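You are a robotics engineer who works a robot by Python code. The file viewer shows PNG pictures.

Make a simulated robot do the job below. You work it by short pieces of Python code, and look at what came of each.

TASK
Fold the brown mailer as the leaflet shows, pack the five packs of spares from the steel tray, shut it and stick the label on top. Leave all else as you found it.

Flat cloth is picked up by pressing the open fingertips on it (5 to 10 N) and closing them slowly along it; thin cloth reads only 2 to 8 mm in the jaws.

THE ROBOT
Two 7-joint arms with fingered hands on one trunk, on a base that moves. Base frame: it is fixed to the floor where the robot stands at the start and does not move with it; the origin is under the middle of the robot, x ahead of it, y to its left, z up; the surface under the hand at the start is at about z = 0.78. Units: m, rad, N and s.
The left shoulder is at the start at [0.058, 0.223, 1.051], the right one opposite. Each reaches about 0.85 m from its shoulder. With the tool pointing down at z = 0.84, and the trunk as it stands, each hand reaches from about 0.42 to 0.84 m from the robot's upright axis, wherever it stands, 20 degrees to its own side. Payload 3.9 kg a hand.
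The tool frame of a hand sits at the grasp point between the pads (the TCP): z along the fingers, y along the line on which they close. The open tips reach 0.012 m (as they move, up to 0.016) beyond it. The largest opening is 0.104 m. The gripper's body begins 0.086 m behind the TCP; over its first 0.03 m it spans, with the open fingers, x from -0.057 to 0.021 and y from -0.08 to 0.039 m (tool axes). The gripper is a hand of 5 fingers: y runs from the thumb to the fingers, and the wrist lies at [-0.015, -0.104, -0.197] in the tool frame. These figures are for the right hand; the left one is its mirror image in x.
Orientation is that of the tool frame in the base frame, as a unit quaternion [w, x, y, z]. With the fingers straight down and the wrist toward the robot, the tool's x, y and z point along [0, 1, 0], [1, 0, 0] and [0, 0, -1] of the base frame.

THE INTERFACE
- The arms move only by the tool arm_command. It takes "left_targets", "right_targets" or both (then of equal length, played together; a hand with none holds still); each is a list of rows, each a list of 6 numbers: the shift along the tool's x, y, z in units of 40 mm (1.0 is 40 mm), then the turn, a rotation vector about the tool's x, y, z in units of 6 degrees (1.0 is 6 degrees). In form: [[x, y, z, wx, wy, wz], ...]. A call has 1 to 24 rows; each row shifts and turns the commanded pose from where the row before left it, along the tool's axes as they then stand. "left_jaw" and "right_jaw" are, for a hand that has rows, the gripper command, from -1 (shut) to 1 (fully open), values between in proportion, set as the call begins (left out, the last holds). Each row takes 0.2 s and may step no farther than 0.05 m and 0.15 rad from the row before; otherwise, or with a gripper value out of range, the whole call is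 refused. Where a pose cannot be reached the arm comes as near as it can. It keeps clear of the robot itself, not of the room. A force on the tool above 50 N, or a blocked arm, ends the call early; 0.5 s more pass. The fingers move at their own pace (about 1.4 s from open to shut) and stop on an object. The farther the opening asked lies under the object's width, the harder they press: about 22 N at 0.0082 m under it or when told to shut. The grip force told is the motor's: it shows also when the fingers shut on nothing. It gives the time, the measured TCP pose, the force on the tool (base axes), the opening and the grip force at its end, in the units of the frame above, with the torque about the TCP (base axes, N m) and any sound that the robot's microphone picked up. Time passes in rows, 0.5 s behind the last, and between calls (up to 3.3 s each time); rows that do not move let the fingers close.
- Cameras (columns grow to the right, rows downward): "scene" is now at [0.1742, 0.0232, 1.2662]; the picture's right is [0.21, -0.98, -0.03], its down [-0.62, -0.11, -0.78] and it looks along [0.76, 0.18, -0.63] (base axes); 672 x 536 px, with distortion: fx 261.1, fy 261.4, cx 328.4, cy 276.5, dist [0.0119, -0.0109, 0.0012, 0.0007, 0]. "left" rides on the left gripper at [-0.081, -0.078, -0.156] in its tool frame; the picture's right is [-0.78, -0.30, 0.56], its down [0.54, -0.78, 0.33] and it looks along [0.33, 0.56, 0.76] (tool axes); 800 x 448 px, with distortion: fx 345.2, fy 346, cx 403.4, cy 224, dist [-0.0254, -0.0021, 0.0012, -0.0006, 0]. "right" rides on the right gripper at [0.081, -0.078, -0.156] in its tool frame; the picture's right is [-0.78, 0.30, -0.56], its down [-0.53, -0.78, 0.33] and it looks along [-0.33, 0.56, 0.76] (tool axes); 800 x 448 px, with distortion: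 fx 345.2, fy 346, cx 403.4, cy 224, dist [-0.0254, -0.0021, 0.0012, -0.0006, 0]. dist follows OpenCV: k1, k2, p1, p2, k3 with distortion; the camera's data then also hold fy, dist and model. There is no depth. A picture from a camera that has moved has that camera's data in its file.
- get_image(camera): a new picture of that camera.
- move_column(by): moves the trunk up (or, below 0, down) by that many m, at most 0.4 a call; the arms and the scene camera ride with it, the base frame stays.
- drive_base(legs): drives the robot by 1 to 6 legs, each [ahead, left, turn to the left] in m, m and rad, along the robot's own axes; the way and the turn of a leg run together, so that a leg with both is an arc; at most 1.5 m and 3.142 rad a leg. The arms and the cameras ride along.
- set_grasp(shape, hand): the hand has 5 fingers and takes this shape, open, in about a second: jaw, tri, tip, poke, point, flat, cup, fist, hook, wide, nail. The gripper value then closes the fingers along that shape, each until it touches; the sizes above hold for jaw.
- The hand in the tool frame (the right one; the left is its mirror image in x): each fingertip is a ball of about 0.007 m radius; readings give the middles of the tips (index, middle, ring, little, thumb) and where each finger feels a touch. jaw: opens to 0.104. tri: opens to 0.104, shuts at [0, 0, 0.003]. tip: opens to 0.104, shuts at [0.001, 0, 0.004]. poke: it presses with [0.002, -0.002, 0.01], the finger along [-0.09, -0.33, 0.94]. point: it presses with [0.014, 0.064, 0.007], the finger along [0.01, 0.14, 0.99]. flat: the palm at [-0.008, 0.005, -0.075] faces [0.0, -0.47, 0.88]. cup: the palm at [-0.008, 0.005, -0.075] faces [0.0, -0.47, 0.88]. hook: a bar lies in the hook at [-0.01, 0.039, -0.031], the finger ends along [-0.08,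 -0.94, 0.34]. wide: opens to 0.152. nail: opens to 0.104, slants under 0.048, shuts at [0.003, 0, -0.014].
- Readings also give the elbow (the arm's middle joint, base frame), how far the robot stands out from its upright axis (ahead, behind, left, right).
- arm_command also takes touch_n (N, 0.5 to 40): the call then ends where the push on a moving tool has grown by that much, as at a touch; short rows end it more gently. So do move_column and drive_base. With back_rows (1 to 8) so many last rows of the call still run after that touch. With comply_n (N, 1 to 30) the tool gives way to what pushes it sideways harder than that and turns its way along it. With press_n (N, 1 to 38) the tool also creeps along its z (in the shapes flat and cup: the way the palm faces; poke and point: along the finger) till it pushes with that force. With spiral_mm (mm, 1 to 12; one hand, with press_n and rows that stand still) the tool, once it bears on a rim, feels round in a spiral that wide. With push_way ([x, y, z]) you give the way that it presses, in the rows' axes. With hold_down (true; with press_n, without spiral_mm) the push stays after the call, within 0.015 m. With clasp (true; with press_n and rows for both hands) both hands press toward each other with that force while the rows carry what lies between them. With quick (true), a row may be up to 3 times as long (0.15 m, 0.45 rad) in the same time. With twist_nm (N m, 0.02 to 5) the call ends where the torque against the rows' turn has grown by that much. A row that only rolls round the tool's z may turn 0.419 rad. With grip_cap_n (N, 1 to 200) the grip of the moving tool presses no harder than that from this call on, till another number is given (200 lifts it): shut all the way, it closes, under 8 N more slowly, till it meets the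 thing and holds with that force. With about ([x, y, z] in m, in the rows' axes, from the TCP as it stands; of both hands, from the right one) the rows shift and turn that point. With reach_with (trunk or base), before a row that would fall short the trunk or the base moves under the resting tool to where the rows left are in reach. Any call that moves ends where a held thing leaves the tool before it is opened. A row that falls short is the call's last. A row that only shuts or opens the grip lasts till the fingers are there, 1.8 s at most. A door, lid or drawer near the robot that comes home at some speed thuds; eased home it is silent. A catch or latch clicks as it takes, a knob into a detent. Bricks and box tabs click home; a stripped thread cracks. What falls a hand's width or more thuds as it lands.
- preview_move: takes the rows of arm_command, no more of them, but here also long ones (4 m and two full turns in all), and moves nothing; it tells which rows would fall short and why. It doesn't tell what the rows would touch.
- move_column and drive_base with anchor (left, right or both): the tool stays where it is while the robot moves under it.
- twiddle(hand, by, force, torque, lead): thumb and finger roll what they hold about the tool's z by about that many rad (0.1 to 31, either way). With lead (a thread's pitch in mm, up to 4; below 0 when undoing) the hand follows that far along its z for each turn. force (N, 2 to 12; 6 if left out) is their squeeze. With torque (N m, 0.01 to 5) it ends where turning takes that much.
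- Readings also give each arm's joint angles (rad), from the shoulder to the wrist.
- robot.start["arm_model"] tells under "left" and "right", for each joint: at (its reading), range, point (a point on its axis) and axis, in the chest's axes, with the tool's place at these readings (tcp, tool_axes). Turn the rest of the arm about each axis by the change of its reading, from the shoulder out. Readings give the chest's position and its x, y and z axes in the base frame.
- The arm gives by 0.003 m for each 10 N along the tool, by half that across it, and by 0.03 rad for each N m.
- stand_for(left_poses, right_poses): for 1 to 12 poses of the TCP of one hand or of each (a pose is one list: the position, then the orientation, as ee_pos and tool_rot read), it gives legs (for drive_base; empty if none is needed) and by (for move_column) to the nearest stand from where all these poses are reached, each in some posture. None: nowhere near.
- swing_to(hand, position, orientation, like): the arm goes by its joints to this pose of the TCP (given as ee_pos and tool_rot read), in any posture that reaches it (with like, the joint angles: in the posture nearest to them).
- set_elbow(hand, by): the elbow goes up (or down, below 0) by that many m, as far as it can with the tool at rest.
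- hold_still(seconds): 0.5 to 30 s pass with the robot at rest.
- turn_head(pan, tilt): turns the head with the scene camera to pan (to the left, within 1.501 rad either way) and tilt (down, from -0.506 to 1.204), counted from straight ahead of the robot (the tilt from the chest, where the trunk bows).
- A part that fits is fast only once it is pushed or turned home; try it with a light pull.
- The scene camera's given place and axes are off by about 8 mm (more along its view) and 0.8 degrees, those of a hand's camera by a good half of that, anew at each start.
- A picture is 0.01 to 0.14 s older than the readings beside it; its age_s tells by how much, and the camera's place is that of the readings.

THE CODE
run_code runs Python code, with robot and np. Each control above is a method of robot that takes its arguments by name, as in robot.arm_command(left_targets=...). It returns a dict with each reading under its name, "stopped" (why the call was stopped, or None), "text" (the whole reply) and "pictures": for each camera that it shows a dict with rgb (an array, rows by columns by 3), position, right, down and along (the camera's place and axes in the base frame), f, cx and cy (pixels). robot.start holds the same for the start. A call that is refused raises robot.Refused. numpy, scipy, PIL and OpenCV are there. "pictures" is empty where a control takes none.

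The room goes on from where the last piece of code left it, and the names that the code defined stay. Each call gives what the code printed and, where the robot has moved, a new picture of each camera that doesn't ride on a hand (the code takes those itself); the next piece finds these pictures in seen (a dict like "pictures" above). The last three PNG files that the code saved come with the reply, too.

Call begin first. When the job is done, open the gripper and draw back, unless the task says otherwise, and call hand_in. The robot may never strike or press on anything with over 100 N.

Request:
begin()

```text
The code runs in /workdir/runs/start0.
time: 0.0
left_ee_pos: [0.345, 0.3935, 0.9755]
left_tool_rot: [0.001, 0.707, 0.707, -0.001]
left_contact_force: [0.9, 0.1, -0.2]
left_wrist_torque: [-0.01, 0.04, -0.05]
left_opening: 0.1037
left_finger_force: 0.1
left_shape: jaw
left_fingertips: [[-0.006, 0.0584, 0.0026], [0.0112, 0.059, 0.0044], [0.0279, 0.0598, -0.0004], [0.0425, 0.0568, -0.0192], [0.0, -0.0593, 0.002]]
left_joint angles: [0.248, 1.215, 0.716, 2.33, 1.429, -1.861, 0.524]
left_elbow: [0.0815, 0.5346, 0.9517]
right_ee_pos: [0.4364, -0.027, 0.9812]
right_tool_rot: [0.0, 0.707, 0.707, -0.001]
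right_contact_force: [0.3, -0.1, -0.8]
right_wrist_torque: [0.04, 0.03, -0.02]
right_opening: 0.1036
right_finger_force: 0.0
right_shape: jaw
right_fingertips: [[0.0058, 0.0583, 0.0027], [-0.0109, 0.0597, 0.0039], [-0.0276, 0.0588, 0.0002], [-0.0434, 0.0577, -0.0192], [-0.0001, -0.059, 0.0019]]
right_joint angles: [1.813, 0.384, -1.192, 2.093, -1.981, 1.936, -1.611]
right_elbow: [0.3674, -0.3296, 1.0825]
trunk travel left (down, up): [-0.175, 0.216]
robot x, y, heading: [-0.0006, -0.0031, -0.0]
stands out: [0.512, 0.424, 0.611, 0.395]
chest position: [0.0192, 0.0008, 1.0567]
chest axes: [[0.9859, -0.0003, -0.1675], [0.0, 1.0, -0.0016], [0.1675, 0.0016, 0.9859]]
head pan, tilt: [0.213, 0.513]
at 0 s; pictures: scene
```

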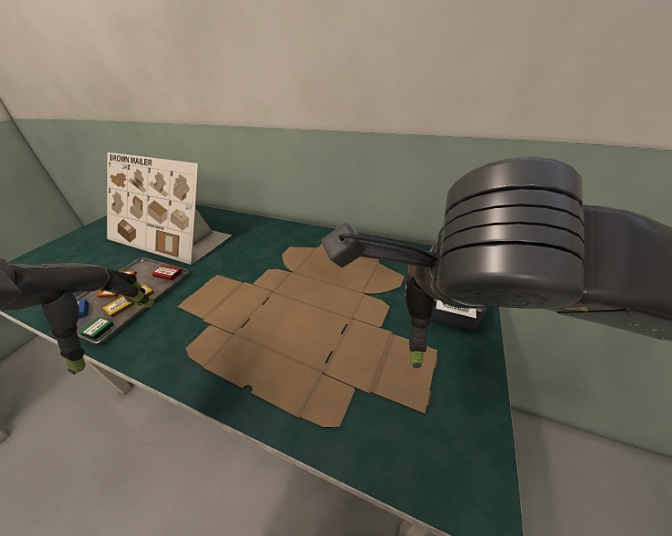

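```python
import json, os
from PIL import Image
print(robot.start.keys())
for k,v in robot.start.items():
    if k not in('pictures','text'): print(k, v)
def save(p,name,scale=1,crop=None):
    im=Image.fromarray(p['rgb'])
    if crop: im=im.crop(crop)
    if scale!=1: im=im.resize((int(im.width*scale),int(im.height*scale)),Image.LANCZOS)
    im.save(name)
for c in ['scene','left','right']:
    r=robot.get_image(camera=c)
    p=r['pictures'][c]
    print(c,{k:v for k,v in p.items() if k!='rgb'})
    save(p,c+'.png',2 if c=='scene' else 1.5)
print(r.keys())
```

```text
dict_keys(['stopped', 'text', 'time', 'left_ee_pos', 'left_tool_rot', 'left_contact_force', 'left_wrist_torque', 'left_opening', 'left_finger_force', 'left_shape', 'left_fingertips', 'left_joint angles', 'left_elbow', 'right_ee_pos', 'right_tool_rot', 'right_contact_force', 'right_wrist_torque', 'right_opening', 'right_finger_force', 'right_shape', 'right_fingertips', 'right_joint angles', 'right_elbow', 'trunk travel left (down, up)', 'robot x, y, heading', 'stands out', 'chest position', 'chest axes', 'head pan, tilt', 'pictures', 'arm_model'])
stopped None
time 0.0
left_ee_pos [0.345, 0.3935, 0.9755]
left_tool_rot [0.001, 0.707, 0.707, -0.001]
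left_contact_force [0.9, 0.1, -0.2]
left_wrist_torque [-0.01, 0.04, -0.05]
left_opening 0.1037
left_finger_force 0.1
left_shape jaw
left_fingertips [[-0.006, 0.0584, 0.0026], [0.0112, 0.059, 0.0044], [0.0279, 0.0598, -0.0004], [0.0425, 0.0568, -0.0192], [0.0, -0.0593, 0.002]]
left_joint angles [0.248, 1.215, 0.716, 2.33, 1.429, -1.861, 0.524]
left_elbow [0.0815, 0.5346, 0.9517]
right_ee_pos [0.4364, -0.027, 0.9812]
right_tool_rot [0.0, 0.707, 0.707, -0.001]
right_contact_force [0.3, -0.1, -0.8]
right_wrist_torque [0.04, 0.03, -0.02]
right_opening 0.1036
right_finger_force 0.0
right_shape jaw
right_fingertips [[0.0058, 0.0583, 0.0027], [-0.0109, 0.0597, 0.0039], [-0.0276, 0.0588, 0.0002], [-0.0434, 0.0577, -0.0192], [-0.0001, -0.059, 0.0019]]
right_joint angles [1.813, 0.384, -1.192, 2.093, -1.981, 1.936, -1.611]
right_elbow [0.3674, -0.3296, 1.0825]
trunk travel left (down, up) [-0.175, 0.216]
robot x, y, heading [-0.0006, -0.0031, -0.0]
stands out [0.512, 0.424, 0.611, 0.395]
chest position [0.0192, 0.0008, 1.0567]
chest axes [[0.9859, -0.0003, -0.1675], [0.0, 1.0, -0.0016], [0.1675, 0.0016, 0.9859]]
head pan, tilt [0.213, 0.513]
arm_model {'left': {'at': [0.24714, 1.21545, 0.71576, 2.33001, 1.43012, -1.86052, 0.52377], 'range': [[-1.15192, 2.96706], [-0.40143, 2.56563], [-2.56563, 2.56563], [0.03491, 2.51327], [-2.86234, 2.86234], [-2.00713, 2.00713], [-3.00197, 3.00197]], 'point': [[0.0388, 0.1518, 0.0007], [0.0388, 0.2214, 0.0008], [0.0471, 0.3136, -0.0322], [0.0783, 0.5332, -0.0935], [0.1226, 0.5034, -0.0103], [0.1971, 0.4045, 0.1538], [0.2371, 0.4046, 0.1161]], 'axis': [[0.0003, -1.0, -0.0016], [0.9694, -0.0001, 0.2457], [-0.0852, -0.9381, 0.3357], [0.81, -0.2615, -0.5249], [-0.3623, 0.4809, -0.7985], [-0.343, -0.8653, -0.3655], [-0.7271, -0.0017, 0.6865]], 'slides':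 [False, False, False, False, False, False, False], 'tcp': [0.3331, 0.39, -0.0232], 'tool_axes': [[-0.0003, 1.0, 0.0022], [0.9859, 0.0, 0.1675], [0.1675, 0.0022, -0.9859]]}, 'right': {'at': [1.8134, 0.38415, -1.19119, 2.09317, -1.98025, 1.93557, -1.61146], 'range': [[-1.15192, 2.96706], [-0.40143, 2.56563], [-2.56563, 2.56563], [0.03491, 2.51327], [-2.86234, 2.86234], [-2.00713, 2.00713], [-3.00197, 3.00197]], 'point': [[0.0389, -0.1552, 0.0002], [0.0389, -0.2247, 0.0001], [0.1273, -0.2616, 0.0221], [0.3386, -0.3304, 0.0821], [0.3341, -0.238, 0.117], [0.286, -0.0462, 0.1734], [0.326, -0.0461, 0.1356]], 'axis': [[0.0003, -1.0, -0.0016], [0.2413, 0.0016, -0.9705], [0.8998, -0.3749, 0.2231], [-0.3588, -0.345, 0.8673], [-0.2338, 0.9328, 0.2743], [-0.6862, 0.0416, -0.7262], [0.7269, 0.0017, -0.6867]], 'slides': [False, False, False, False, False, False, False], 'tcp': [0.422, -0.0308, -0.0036], 'tool_axes': [[-0.0006, 1.0, 0.0019], [0.9859, 0.0003, 0.1673], [0.1673, 0.002, -0.9859]]}}
scene {'position': array([0.1742, 0.0232, 1.2662]), 'right': array([ 0.2089, -0.9773, -0.0339]), 'down': array([-0.6191, -0.1053, -0.7783]), 'along': array([ 0.757 ,  0.1836, -0.627 ]), 'f': 261.1, 'cx': 328.4, 'cy': 276.5, 'fy': 261.4, 'dist': array([ 0.0119, -0.0109,  0.0012,  0.0007,  0.    ]), 'model': 'radial', 'age_s': 0.03}
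left {'position': array([0.2675, 0.3126, 1.1321]), 'right': array([-0.2968, -0.7771, -0.555 ]), 'down': array([-0.7773,  0.5343, -0.3325]), 'along': array([ 0.5549,  0.3327, -0.7626]), 'f': 345.2, 'cx': 403.4, 'cy': 224.0, 'fy': 346.0, 'dist': array([-0.0254, -0.0021,  0.0012, -0.0006,  0.    ]), 'model': 'radial', 'age_s': 0.018}
right {'position': array([0.3589, 0.0555, 1.1391]), 'right': array([ 0.2966, -0.7749,  0.5582]), 'down': array([-0.7771, -0.5355, -0.3307]), 'along': array([ 0.5552, -0.3357, -0.761 ]), 'f': 345.2, 'cx': 403.4, 'cy': 224.0, 'fy': 346.0, 'dist': array([-0.0254, -0.0021,  0.0012, -0.0006,  0.    ]), 'model': 'radial', 'age_s': 0.031}
dict_keys(['stopped', 'text', 'taken', 'pictures'])
at 0 s; pictures: scene.png, left.png, right.png
```

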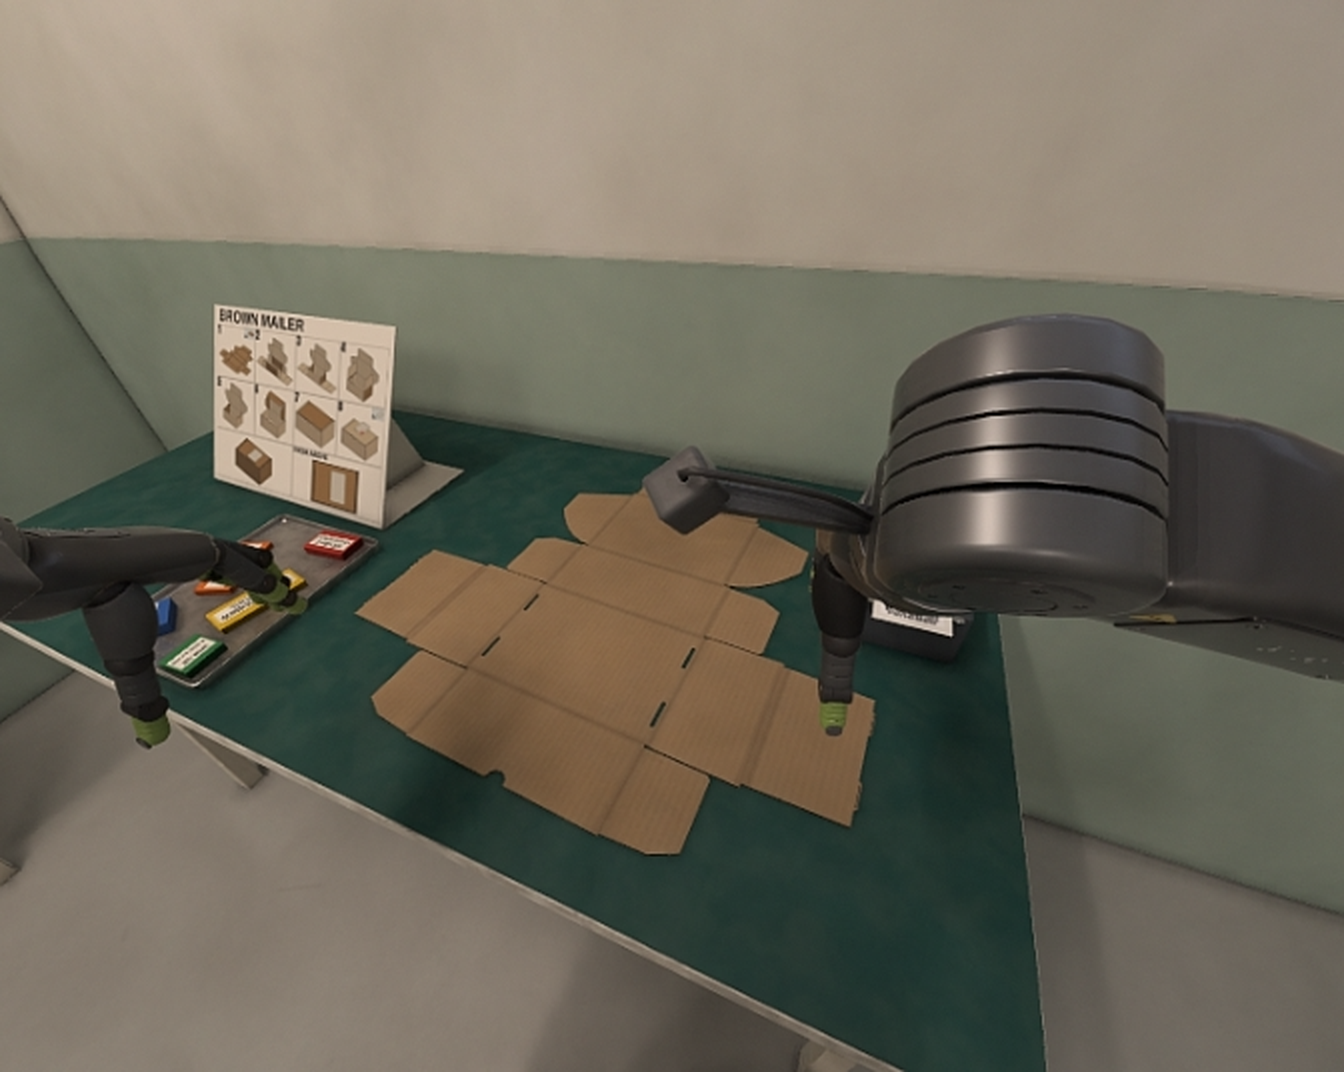

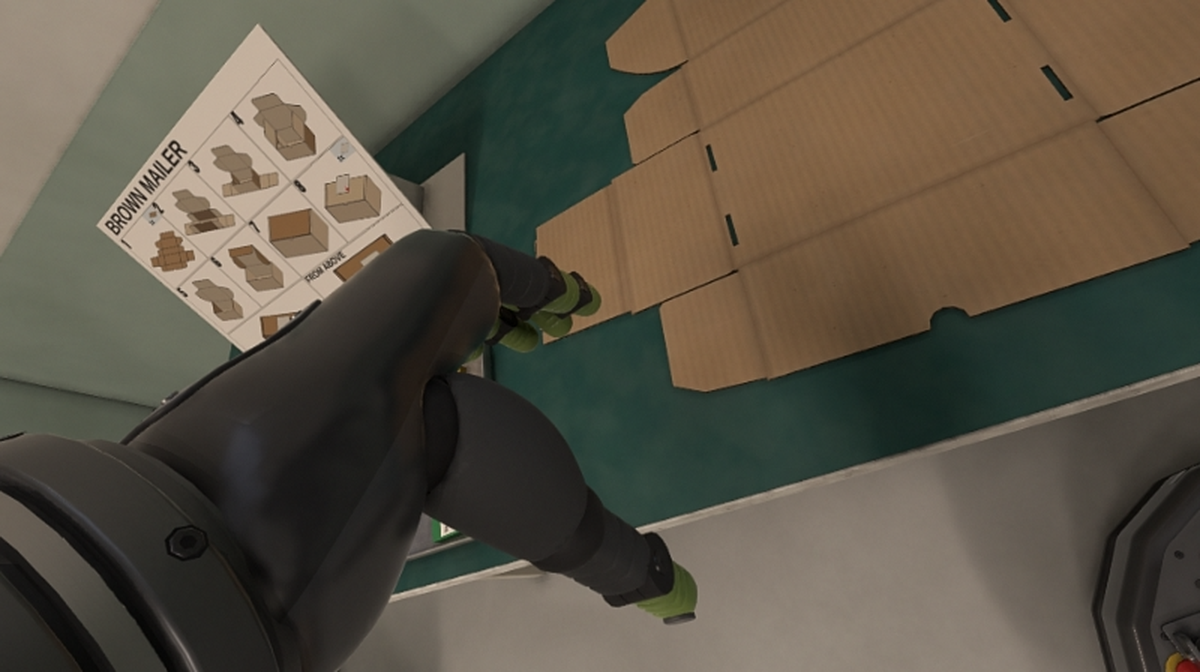

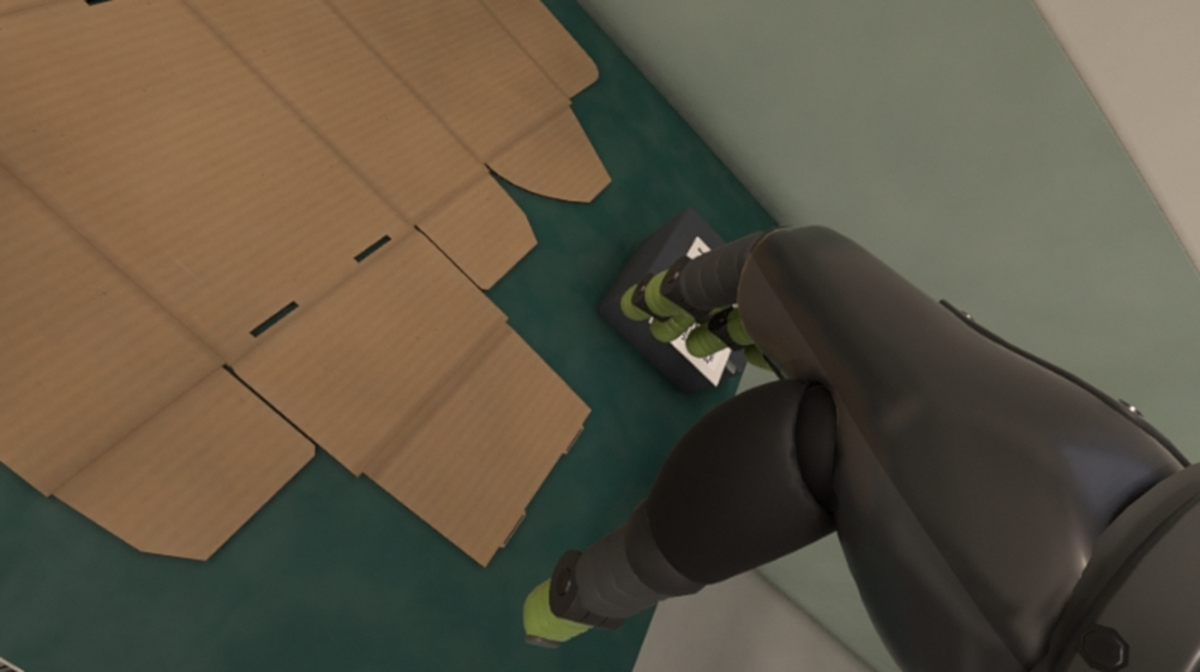

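```python
import cv2, time
from scipy.spatial.transform import Rotation as Rot
def q2R(q): return Rot.from_quat([q[1],q[2],q[3],q[0]]).as_matrix()
def R2q(R):
    x,y,z,w=Rot.from_matrix(R).as_quat(); return [float(w),float(x),float(y),float(z)]
def Kof(p): return np.array([[p['f'],0,p['cx']],[0,p['fy'],p['cy']],[0,0,1.]])
def camR(p): return np.stack([p['right'],p['down'],p['along']],1)
def ray(p,u,v):
    n=cv2.undistortPoints(np.array([[[u,v]]],float),Kof(p),np.array(p['dist']))[0,0]
    d=camR(p)@np.array([n[0],n[1],1.]); return d/np.linalg.norm(d)
def onz(p,u,v,z=0.78):
    d=ray(p,u,v); o=np.array(p['position']); return o+d*(z-o[2])/d[2]
def proj(p,P):
    P=np.atleast_2d(np.array(P,float)); Pc=(P-p['position'])@camR(p)
    uv,_=cv2.projectPoints(Pc,np.zeros(3),np.zeros(3),Kof(p),np.array(p['dist'])); return uv[:,0,:]
def tri(obs):
    A=np.zeros((3,3));b=np.zeros(3)
    for p,u,v in obs:
        d=ray(p,u,v);M=np.eye(3)-np.outer(d,d);A+=M;b+=M@p['position']
    X=np.linalg.solve(A,b)
    return X,[float(np.linalg.norm(np.cross(ray(p,u,v),X-p['position']))) for p,u,v in obs]
def pic(c): return robot.get_image(camera=c)['pictures'][c]
def ortho(p,x0,x1,y0,y1,z=0.78,res=0.001):
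    # top-down view: up = +x, left=+y
    xs=np.arange(x1,x0,-res); ys=np.arange(y1,y0,-res)
    X,Y=np.meshgrid(xs,ys,indexing='ij')
    P=np.stack([X.ravel(),Y.ravel(),np.full(X.size,z)],1)
    Pc=(P-p['position'])@camR(p)
    xn=Pc[:,0]/Pc[:,2]; yn=Pc[:,1]/Pc[:,2]
    k1,k2,p1,p2,k3=p['dist']; r2=xn**2+yn**2
    rad=1+k1*r2+k2*r2**2
    xd=xn*rad+2*p1*xn*yn+p2*(r2+2*xn**2); yd=yn*rad+p1*(r2+2*yn**2)+2*p2*xn*yn
    u=p['f']*xd+p['cx']; v=p['fy']*yd+p['cy']
    bad=(Pc[:,2]<=0.01)|(r2>4); u[bad]=-10; v[bad]=-10
    return cv2.remap(p['rgb'],u.reshape(X.shape).astype('f4'),v.reshape(X.shape).astype('f4'),cv2.INTER_CUBIC)
def grid(img,x0,x1,y0,y1,res,step=0.05):
    img=img.copy()
    for x in np.arange(np.ceil(x0/step)*step,x1,step):
        r=int(round((x1-x)/res)); cv2.line(img,(0,r),(12,r),(255,255,0),1); cv2.putText(img,'%.2f'%x,(14,r+4),0,0.4,(255,255,0),1)
        for y in np.arange(np.ceil(y0/step)*step,y1,step):
            c=int(round((y1-y)/res)); cv2.drawMarker(img,(c,r),(0,255,255),cv2.MARKER_CROSS,5,1)
    for y in np.arange(np.ceil(y0/step)*step,y1,step):
        c=int(round((y1-y)/res)); cv2.putText(img,'%.2f'%y,(c-14,12),0,0.4,(255,255,0),1)
    return img
S0=pic('scene');L0=pic('left');R0=pic('right')
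b=(0.25,1.05,-0.35,0.8)
for n,p in (('s',S0),('l',L0),('r',R0)):
    Image.fromarray(grid(ortho(p,*b,res=0.001),*b,0.001)).save('o'+n+'.png')
```

```text
at 0 s; pictures: os.png, ol.png, or.png
```

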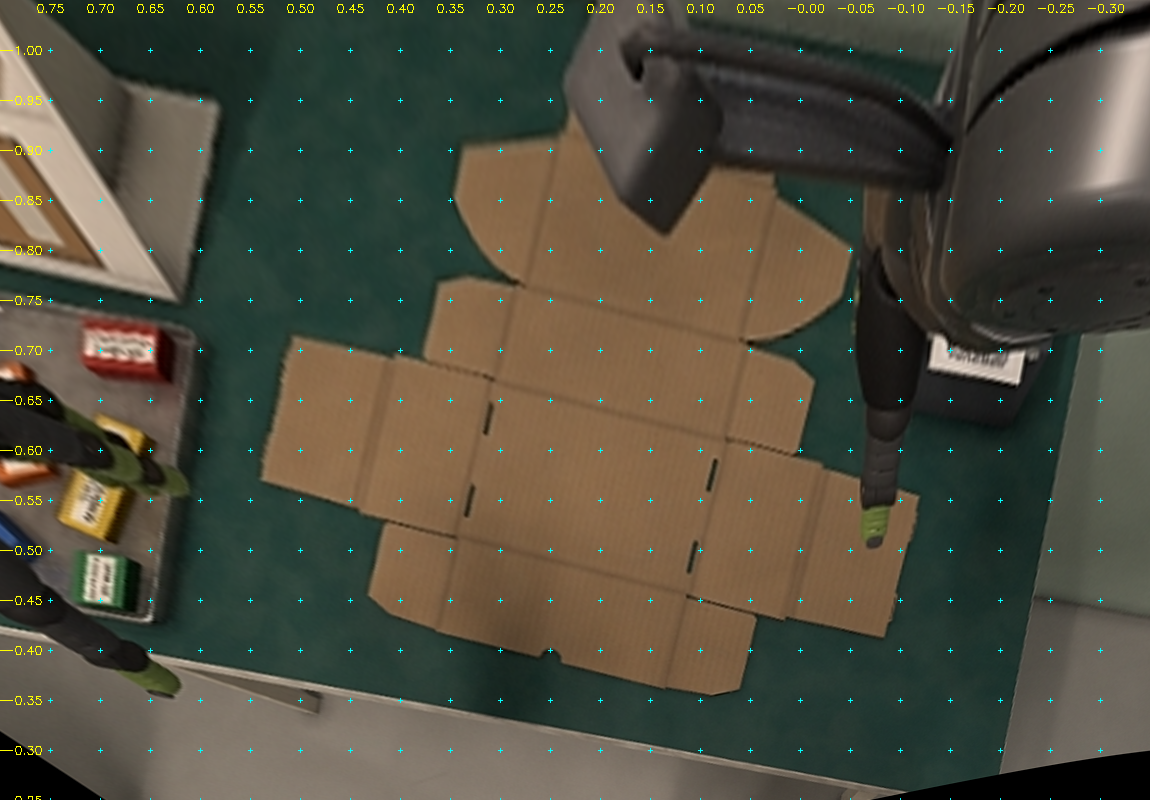

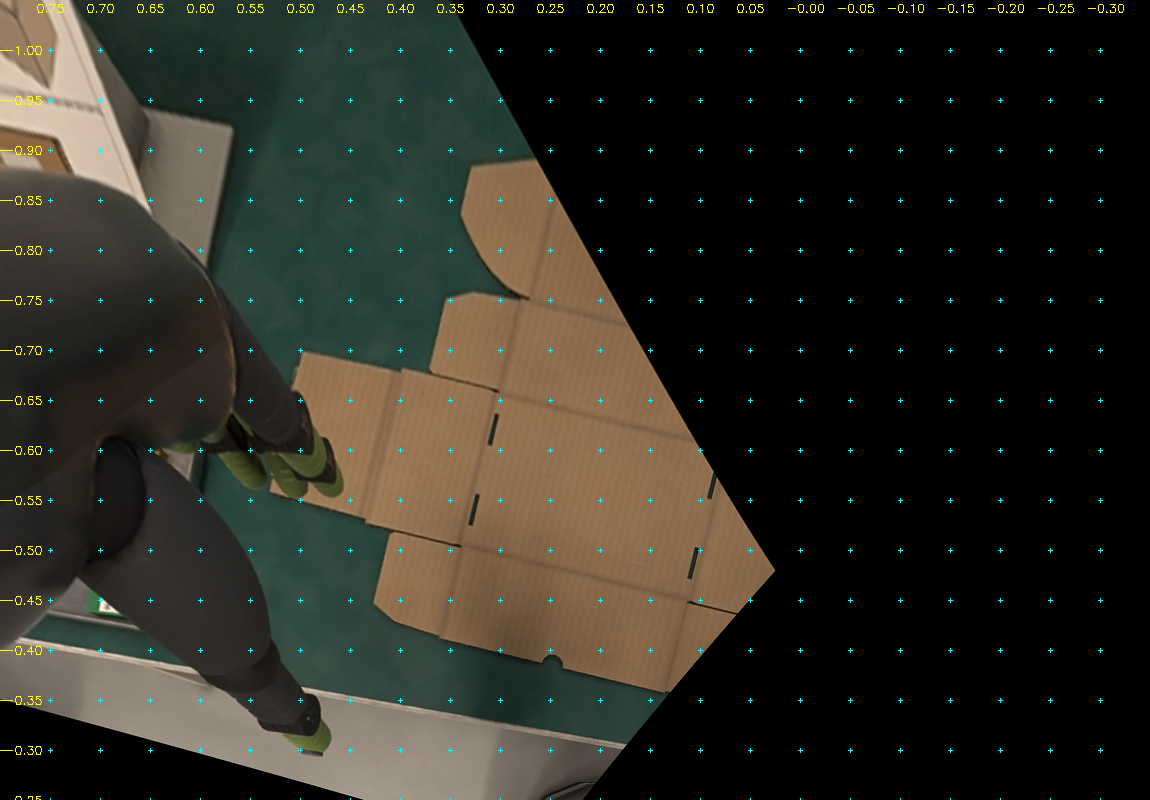

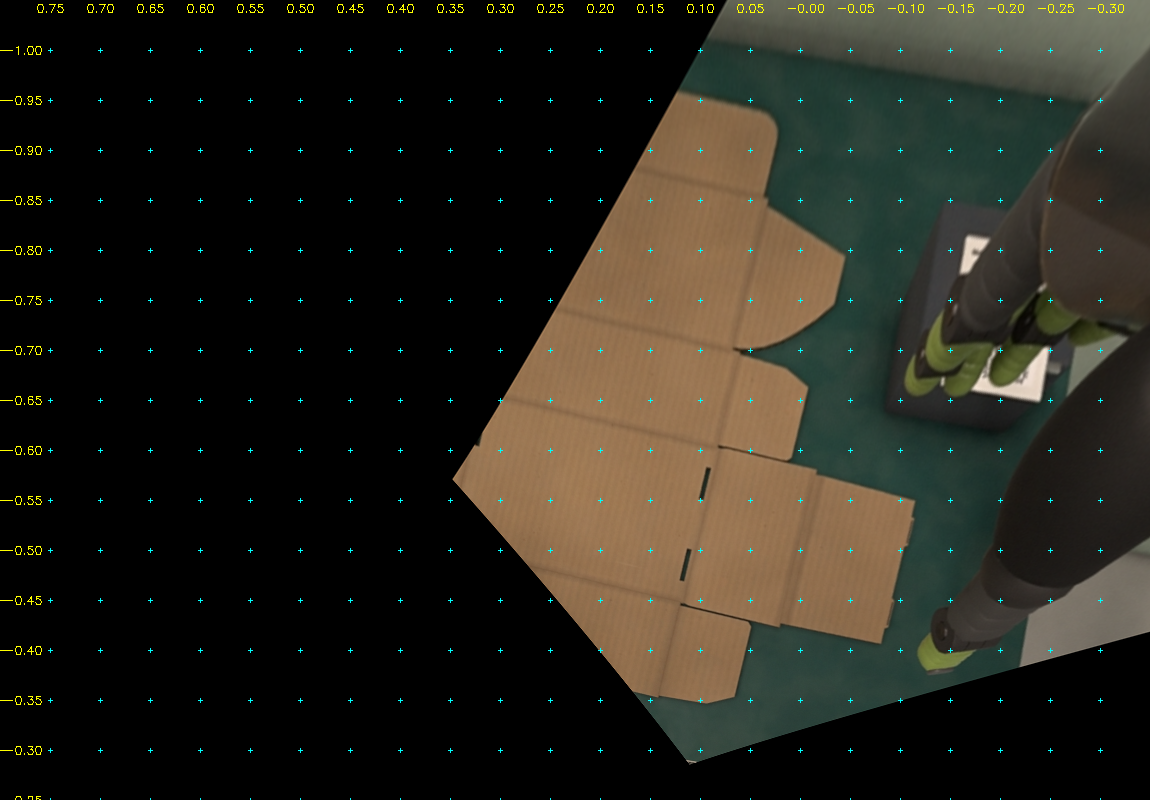

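```python
ST={'r':robot.start}
CMD={}
def upd(r):
    if 'left_ee_pos' in r: ST['r']=r
    return r
def pose(h):
    r=ST['r']; return np.array(r[h+'_ee_pos']),q2R(r[h+'_tool_rot'])
def rows_between(p0,R0,p1,R1,step=0.03,astep=0.12,n=None):
    rv=Rot.from_matrix(R0.T@R1).as_rotvec()
    if n is None: n=max(1,int(np.ceil(np.linalg.norm(p1-p0)/step)),int(np.ceil(np.linalg.norm(rv)/astep)))
    return [(p0+(p1-p0)*i/n,R0@Rot.from_rotvec(rv*i/n).as_matrix()) for i in range(1,n+1)]
def to_rows(p0,R0,poses):
    rows=[]
    for p,R in poses:
        d=R0.T@(p-p0)/0.04; w=Rot.from_matrix(R0.T@R).as_rotvec()/np.radians(6)
        rows.append([float(x) for x in list(d)+list(w)]); p0,R0=p,R
    return rows
def brief(r,hands=('left','right')):
    s='t=%.1f stopped=%s'%(r['time'],r['stopped'])
    for h in hands:
        s+='\n %s p=%s q=%s F=%s op=%.4f gf=%.1f'%(h,r[h+'_ee_pos'],r[h+'_tool_rot'],r[h+'_contact_force'],r[h+'_opening'],r[h+'_finger_force'])
    std=set(robot.start.keys())
    for k in r:
        if k not in std and k not in('text','pictures'): s+='\n  %s: %s'%(k,r[k])
    print(s)
# camera in tool
CAMT={'left':(np.array([-0.081,-0.078,-0.156]),np.array([[-0.78,-0.30,0.56],[0.54,-0.78,0.33],[0.33,0.56,0.76]]).T),
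      'right':(np.array([0.081,-0.078,-0.156]),np.array([[-0.78,0.30,-0.56],[-0.53,-0.78,0.33],[-0.33,0.56,0.76]]).T)}
for h,p in(('left',L0),('right',R0)):
    P,R=pose(h); CAMT[h]=(R.T@(p['position']-P),R.T@camR(p)); print(CAMT[h])
# leaflet corners by triangulation
for (a,b_) in [((215/2,305/2),(97/1.5,226/1.5)),((395/2,326/2),(258/1.5,24/1.5))]:
    print(tri([(S0,*a),(L0,*b_)]))
print(onz(S0,383/2,528/2),onz(S0,215/2,478/2))
print(robot.start['text'])
```

```text
(array([-0.08134267, -0.0775    , -0.15637052]), array([[-0.77552688,  0.53523845,  0.33485595],
       [-0.2968    , -0.7773    ,  0.5549    ],
       [ 0.55719608,  0.33098722,  0.76165579]]))
(array([ 0.08227666, -0.07772334, -0.15790676]), array([[-0.77568905, -0.53503094, -0.33462384],
       [ 0.29581095, -0.77663094,  0.55627616],
       [-0.55752236,  0.33255591,  0.76068801]]))
(array([1.0356101 , 1.06526131, 1.03862937]), [0.004291055913229177, 0.004291055913229216])
(array([0.90392966, 0.59047628, 1.04596006]), [0.0051558860621501185, 0.005155886062149809])
[0.75013206 0.61875457 0.78      ] [0.84390424 1.04832655 0.78      ]
time: 0.0
left_ee_pos: [0.345, 0.3935, 0.9755]
left_tool_rot: [0.001, 0.707, 0.707, -0.001]
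left_contact_force: [0.9, 0.1, -0.2]
left_wrist_torque: [-0.01, 0.04, -0.05]
left_opening: 0.1037
left_finger_force: 0.1
left_shape: jaw
left_fingertips: [[-0.006, 0.0584, 0.0026], [0.0112, 0.059, 0.0044], [0.0279, 0.0598, -0.0004], [0.0425, 0.0568, -0.0192], [0.0, -0.0593, 0.002]]
left_joint angles: [0.248, 1.215, 0.716, 2.33, 1.429, -1.861, 0.524]
left_elbow: [0.0815, 0.5346, 0.9517]
right_ee_pos: [0.4364, -0.027, 0.9812]
right_tool_rot: [0.0, 0.707, 0.707, -0.001]
right_contact_force: [0.3, -0.1, -0.8]
right_wrist_torque: [0.04, 0.03, -0.02]
right_opening: 0.1036
right_finger_force: 0.0
right_shape: jaw
right_fingertips: [[0.0058, 0.0583, 0.0027], [-0.0109, 0.0597, 0.0039], [-0.0276, 0.0588, 0.0002], [-0.0434, 0.0577, -0.0192], [-0.0001, -0.059, 0.0019]]
right_joint angles: [1.813, 0.384, -1.192, 2.093, -1.981, 1.936, -1.611]
right_elbow: [0.3674, -0.3296, 1.0825]
trunk travel left (down, up): [-0.175, 0.216]
robot x, y, heading: [-0.0006, -0.0031, -0.0]
stands out: [0.512, 0.424, 0.611, 0.395]
chest position: [0.0192, 0.0008, 1.0567]
chest axes: [[0.9859, -0.0003, -0.1675], [0.0, 1.0, -0.0016], [0.1675, 0.0016, 0.9859]]
head pan, tilt: [0.213, 0.513]
at 0 s; pictures: none, as the robot has not moved
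```

```python
def Rz(a): return Rot.from_euler('z',a,degrees=True).as_matrix()
def Ry(a): return Rot.from_euler('y',a,degrees=True).as_matrix()
def Rx(a): return Rot.from_euler('x',a,degrees=True).as_matrix()
RD=np.array([[0,1,0],[1,0,0],[0,0,-1.]]).T
def move(left=None,right=None,step=0.03,astep=0.12,quiet=False,n=None,hold=0,**kw):
    """left/right: (p,R) or list of (p,R) waypoints (same number)"""
    T={h:(t if isinstance(t,list) else [t]) for h,t in(('left',left),('right',right)) if t is not None}
    cur={h:CMD.get(h) or pose(h) for h in T}
    P={h:[] for h in T}; last=dict(cur)
    for i in range(len(next(iter(T.values())))):
        tg={h:(np.array(T[h][i][0],float),T[h][i][1] if T[h][i][1] is not None else last[h][1]) for h in T}
        m=n or max(len(rows_between(*last[h],*tg[h],step,astep)) for h in T)
        for h in T: P[h]+=rows_between(*last[h],*tg[h],n=m); last[h]=tg[h]
    for h in T: P[h]+=[P[h][-1]]*hold
    rows={h:to_rows(*cur[h],P[h]) for h in T}
    N=len(next(iter(rows.values())))
    for s in range(0,N,24):
        a={h+'_targets':rows[h][s:s+24] for h in T}
        r=upd(robot.arm_command(**a,**kw))
        if r['stopped']: break
    if not quiet: brief(r,tuple(T))
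    return r
def prev(h,tg):
    tg=tg if isinstance(tg,list) else [tg]
    r=robot.preview_move(**{h+'_targets':to_rows(*pose(h),[(np.array(p,float),R) for p,R in tg])}); print(r['text']); return r
def campose(h,P,R,base):
    q=dict(base); q['position']=P+R@CAMT[h][0]; C=R@CAMT[h][1]; q['right'],q['down'],q['along']=C[:,0],C[:,1],C[:,2]; return q
leaf=np.array([[1.035,1.065,1.04],[0.904,0.59,1.046],[0.75,0.619,0.78],[0.85,1.06,0.78]])
for yaw,pit in((45,-10),(55,-10),(60,-20),(60,0),(70,-10)):
    R=Rz(yaw)@Ry(pit)@RD; P=np.array([0.55,0.72,1.0])
    print(yaw,pit,proj(campose('left',P,R,L0),leaf).round().tolist())
prev('left',(P,Rz(55)@Ry(-15)@RD))
```

```text
45 -10 [[364.0, -65.0], [780.0, -286.0], [713.0, 195.0], [415.0, 134.0]]
55 -10 [[419.0, -118.0], [752.0, -142.0], [759.0, 219.0], [450.0, 108.0]]
60 -20 [[483.0, -77.0], [600.0, 50.0], [828.0, 272.0], [497.0, 135.0]]
60 0 [[412.0, -233.0], [-1018.0, 1565.0], [743.0, 199.0], [440.0, 53.0]]
70 -10 [[524.0, -209.0], [-66106.0, 47155.0], [827.0, 274.0], [512.0, 72.0]]
every row is in reach
left fingertips at the last pose, as now bent (base frame): [[0.586, 0.762, 1.015], [0.573, 0.772, 1.014], [0.559, 0.782, 1.018], [0.542, 0.784, 1.036], [0.517, 0.672, 0.985]]
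at 0 s; pictures: scene
```

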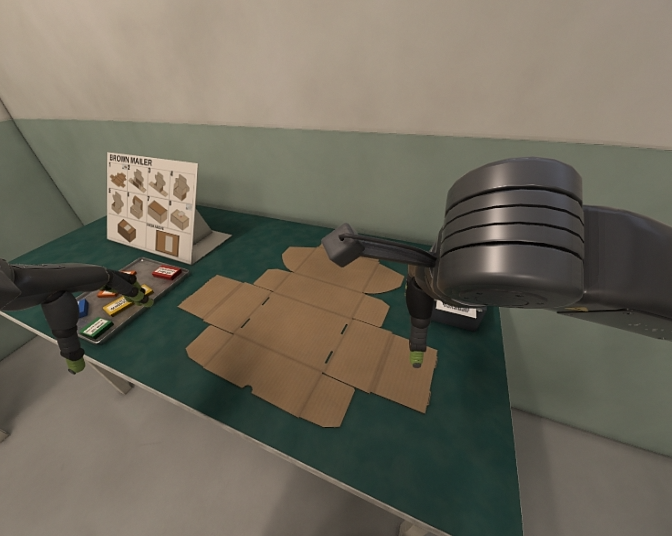

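```python
P=np.array([0.60,0.74,1.0])
for yaw,pit,roll in((20,-35,0),(30,-35,0),(30,-45,0),(20,-45,-20),(30,-45,-20),(10,-45,-30)):
    R=Rz(yaw)@Ry(pit)@Rx(roll)@RD
    c=campose('left',P,R,L0)
    print(yaw,pit,roll,proj(c,leaf).round().tolist(),c['position'].round(2))
R=Rz(30)@Ry(-40)@RD
prev('left',(P,R))
```

```text
20 -35 0 [[351.0, 153.0], [603.0, -36.0], [721.0, 294.0], [402.0, 308.0]] [0.48 0.61 1.08]
30 -35 0 [[387.0, 122.0], [674.0, -84.0], [768.0, 309.0], [430.0, 281.0]] [0.51 0.59 1.08]
30 -45 0 [[416.0, 159.0], [687.0, -41.0], [818.0, 354.0], [451.0, 318.0]] [0.5  0.59 1.06]
20 -45 -20 [[318.0, 202.0], [577.0, 96.0], [652.0, 381.0], [333.0, 371.0]] [0.44 0.66 1.07]
30 -45 -20 [[361.0, 183.0], [633.0, 75.0], [693.0, 397.0], [368.0, 347.0]] [0.46 0.63 1.07]
10 -45 -30 [[234.0, 221.0], [506.0, 142.0], [572.0, 390.0], [241.0, 412.0]] [0.42 0.72 1.07]
every row is in reach
left fingertips at the last pose, as now bent (base frame): [[0.642, 0.756, 1.038], [0.635, 0.772, 1.038], [0.625, 0.786, 1.041], [0.605, 0.791, 1.054], [0.561, 0.717, 0.963]]
at 0 s; pictures: scene
```

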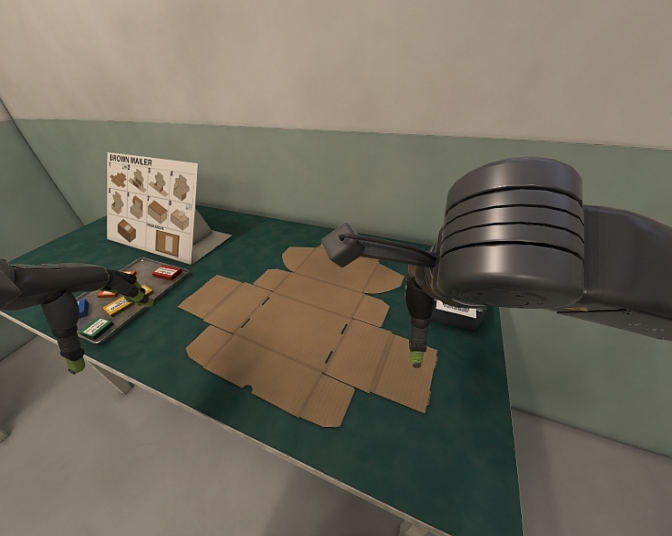

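```python
P=np.array([0.66,0.80,1.02]); R=Rz(35)@Ry(-45)@Rx(-20)@RD
print(proj(campose('left',P,R,L0),leaf).round().tolist())
prev('left',[((0.45,0.55,1.02),Rz(15)@Ry(-20)@RD),(P,R)])
r=move(left=[((0.45,0.55,1.02),Rz(15)@Ry(-20)@RD),(P,R)])
L1=pic('left'); save(L1,'l.png',2)
```

```text
[[392.0, 184.0], [773.0, 55.0], [852.0, 513.0], [398.0, 371.0]]
left hand would fall short: row 2 (row 2: the arm is stretched; short by 0.03 m and 0.052 rad; no clear posture reaches the last pose from here; it does with the base 0.071 m ahead and 0.071 to the left; with reach_with the robot looks for a place from which the rows are in reach)
left fingertips at the last pose, as now bent (base frame): [[0.697, 0.817, 1.063], [0.692, 0.833, 1.059], [0.684, 0.848, 1.059], [0.663, 0.859, 1.066], [0.626, 0.775, 0.98]]
t=4.5 stopped=None
 left p=[0.6426, 0.7797, 1.0217] q=[0.298, 0.49, 0.78, 0.25] F=[0.5, 0.7, 0.3] op=0.1037 gf=0.0
  left hand out of reach, approached as far as the arm can: row 18 (row 18: the arm is stretched; short by 0.028 m and 0.052 rad)
  left joints allow a turn about the tool's z of: [0.0, 0.0]
at 4 s; pictures: scene, l.png
```

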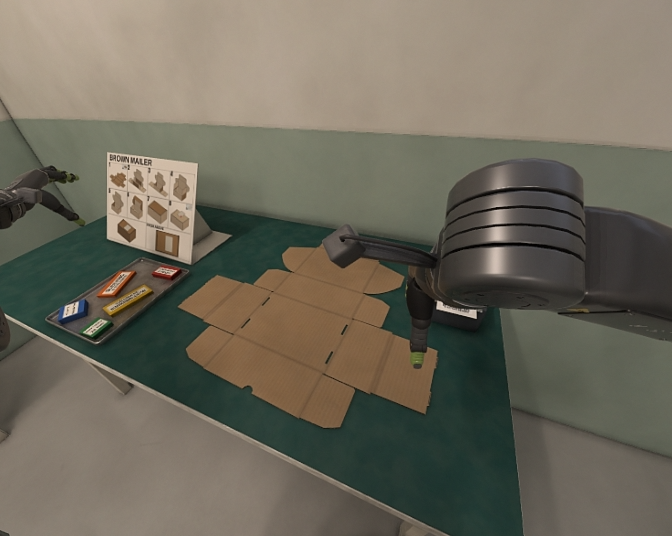

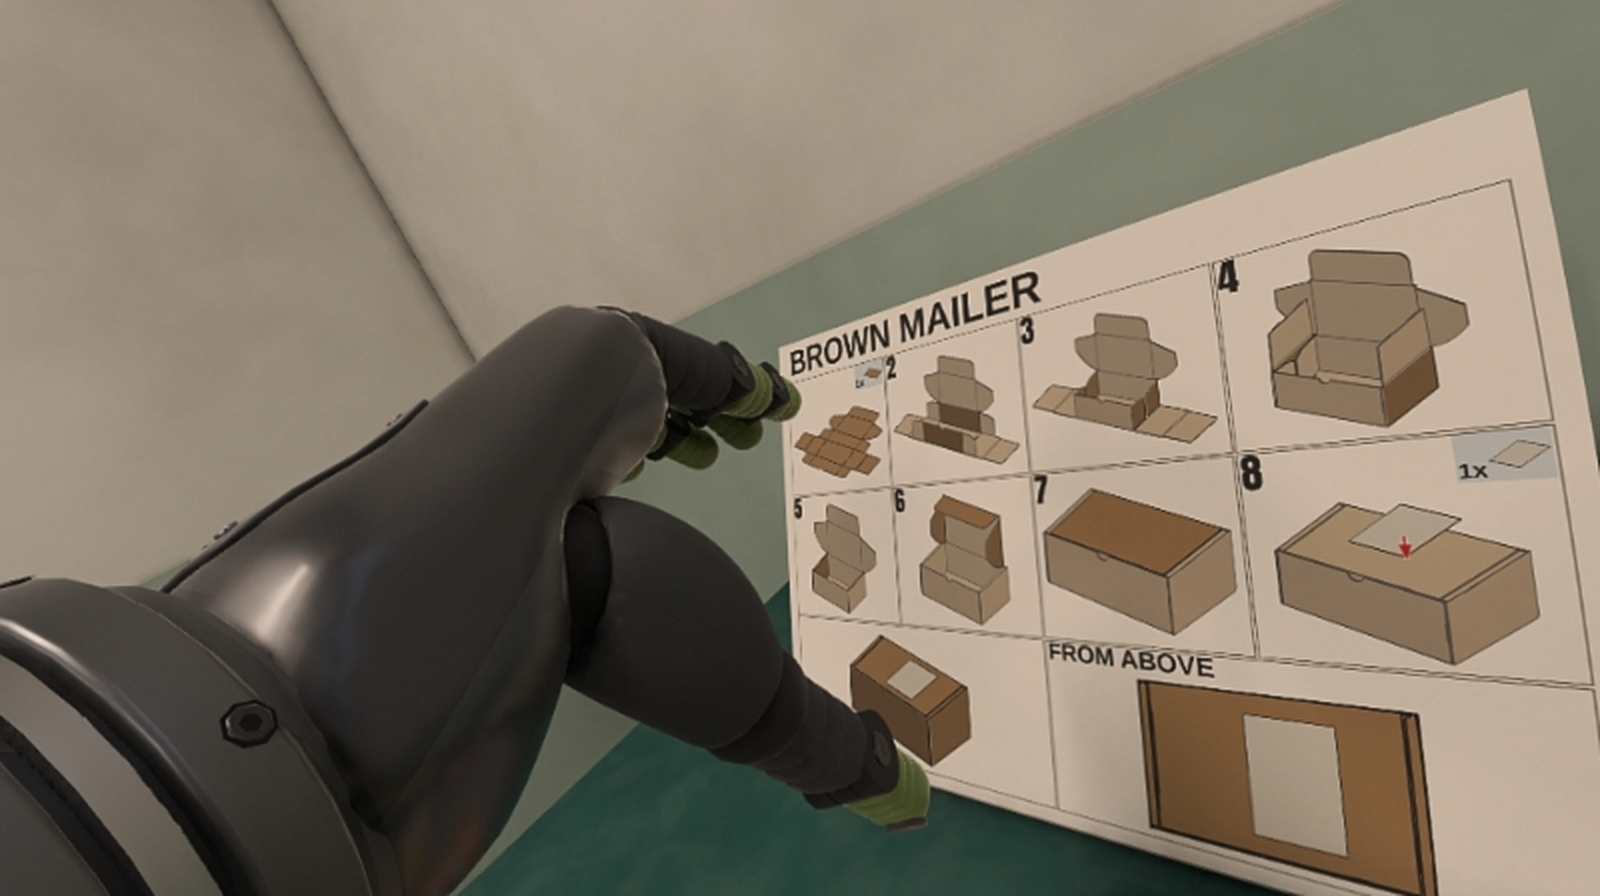

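```python
und=cv2.undistort(L1['rgb'],Kof(L1),np.array(L1['dist']))
src=np.array([[783,381],[1510,180],[1593,686],[799,615]],'f4')/2
src=cv2.undistortPoints(src[:,None,:],Kof(L1),np.array(L1['dist']),P=Kof(L1))[:,0,:]
H=cv2.getPerspectiveTransform(src.astype('f4'),np.array([[20,20],[1780,20],[1780,680],[20,680]],'f4'))
Image.fromarray(cv2.warpPerspective(und,H,(1800,1080),flags=cv2.INTER_CUBIC)).save('leaf.png')
```

```text
at 4 s; pictures: leaf.png
```

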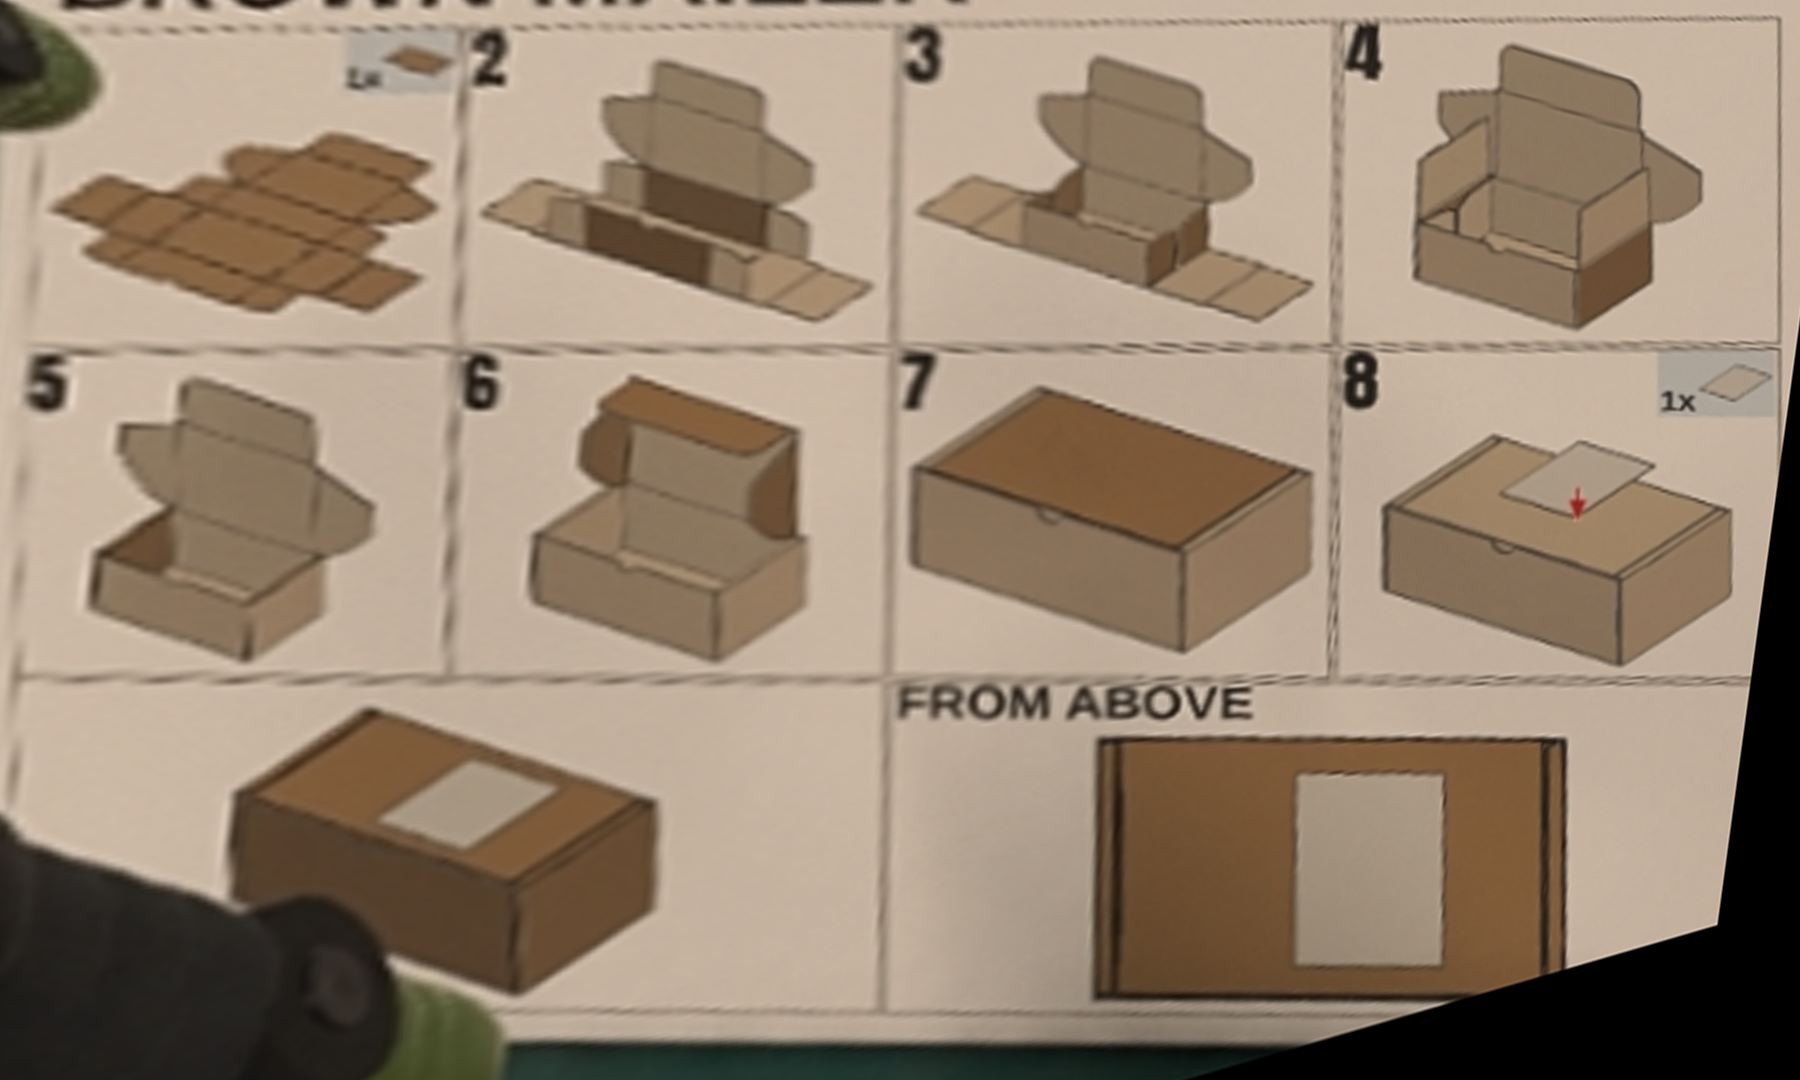

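```python
P=np.array([0.50,0.85,1.02]); R=Rz(10)@Ry(0)@RD
r=move(left=[((0.52,0.72,1.03),Rz(20)@Ry(-20)@RD),((0.42,0.80,1.02),Rz(30)@Ry(-10)@RD)])
L2=pic('left'); save(L2,'l.png',2)
print(r['text'])
```

```text
t=7.1 stopped=None
 left p=[0.4178, 0.801, 1.0191] q=[0.043, 0.499, 0.862, 0.078] F=[-0.2, 0.1, -1.0] op=0.1037 gf=0.1
  left joints allow a turn about the tool's z of: [0.349, -1.745]
time: 7.1
left_ee_pos: [0.4178, 0.801, 1.0191]
left_tool_rot: [0.043, 0.499, 0.862, 0.078]
left_contact_force: [-0.2, 0.1, -1.0]
left_wrist_torque: [0.03, 0.02, 0.02]
left_opening: 0.1037
left_finger_force: 0.1
left_shape: jaw
left_fingertips: [[-0.006, 0.0584, 0.0026], [0.0112, 0.059, 0.0044], [0.0279, 0.0598, -0.0004], [0.0425, 0.0568, -0.0192], [0.0, -0.0593, 0.002]]
left_joint angles: [1.29, 1.405, -0.244, 0.883, 1.061, -1.349, -0.236]
left_elbow: [0.1183, 0.5432, 1.0431]
right_ee_pos: [0.4365, -0.0271, 0.9812]
right_tool_rot: [0.0, 0.707, 0.707, -0.001]
right_contact_force: [-0.2, -0.2, 0.5]
right_wrist_torque: [0.0, 0.03, -0.01]
right_opening: 0.1036
right_finger_force: 0.1
right_shape: jaw
right_fingertips: [[0.0058, 0.0583, 0.0027], [-0.0109, 0.0597, 0.0039], [-0.0276, 0.0588, 0.0002], [-0.0434, 0.0577, -0.0192], [-0.0001, -0.059, 0.0019]]
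right_joint angles: [1.813, 0.387, -1.19, 2.094, -1.979, 1.936, -1.613]
right_elbow: [0.366, -0.3287, 1.0835]
left joints allow a turn about the tool's z of: [0.349, -1.745]
trunk travel left (down, up): [-0.175, 0.216]
robot x, y, heading: [-0.0006, -0.0031, -0.0]
stands out: [0.512, 0.424, 0.874, 0.395]
chest position: [0.0185, 0.0028, 1.0575]
chest axes: [[0.9858, -0.0005, -0.1678], [0.0, 1.0, -0.0026], [0.1678, 0.0026, 0.9858]]
head pan, tilt: [0.213, 0.513]
at 7 s; pictures: scene, l.png
```

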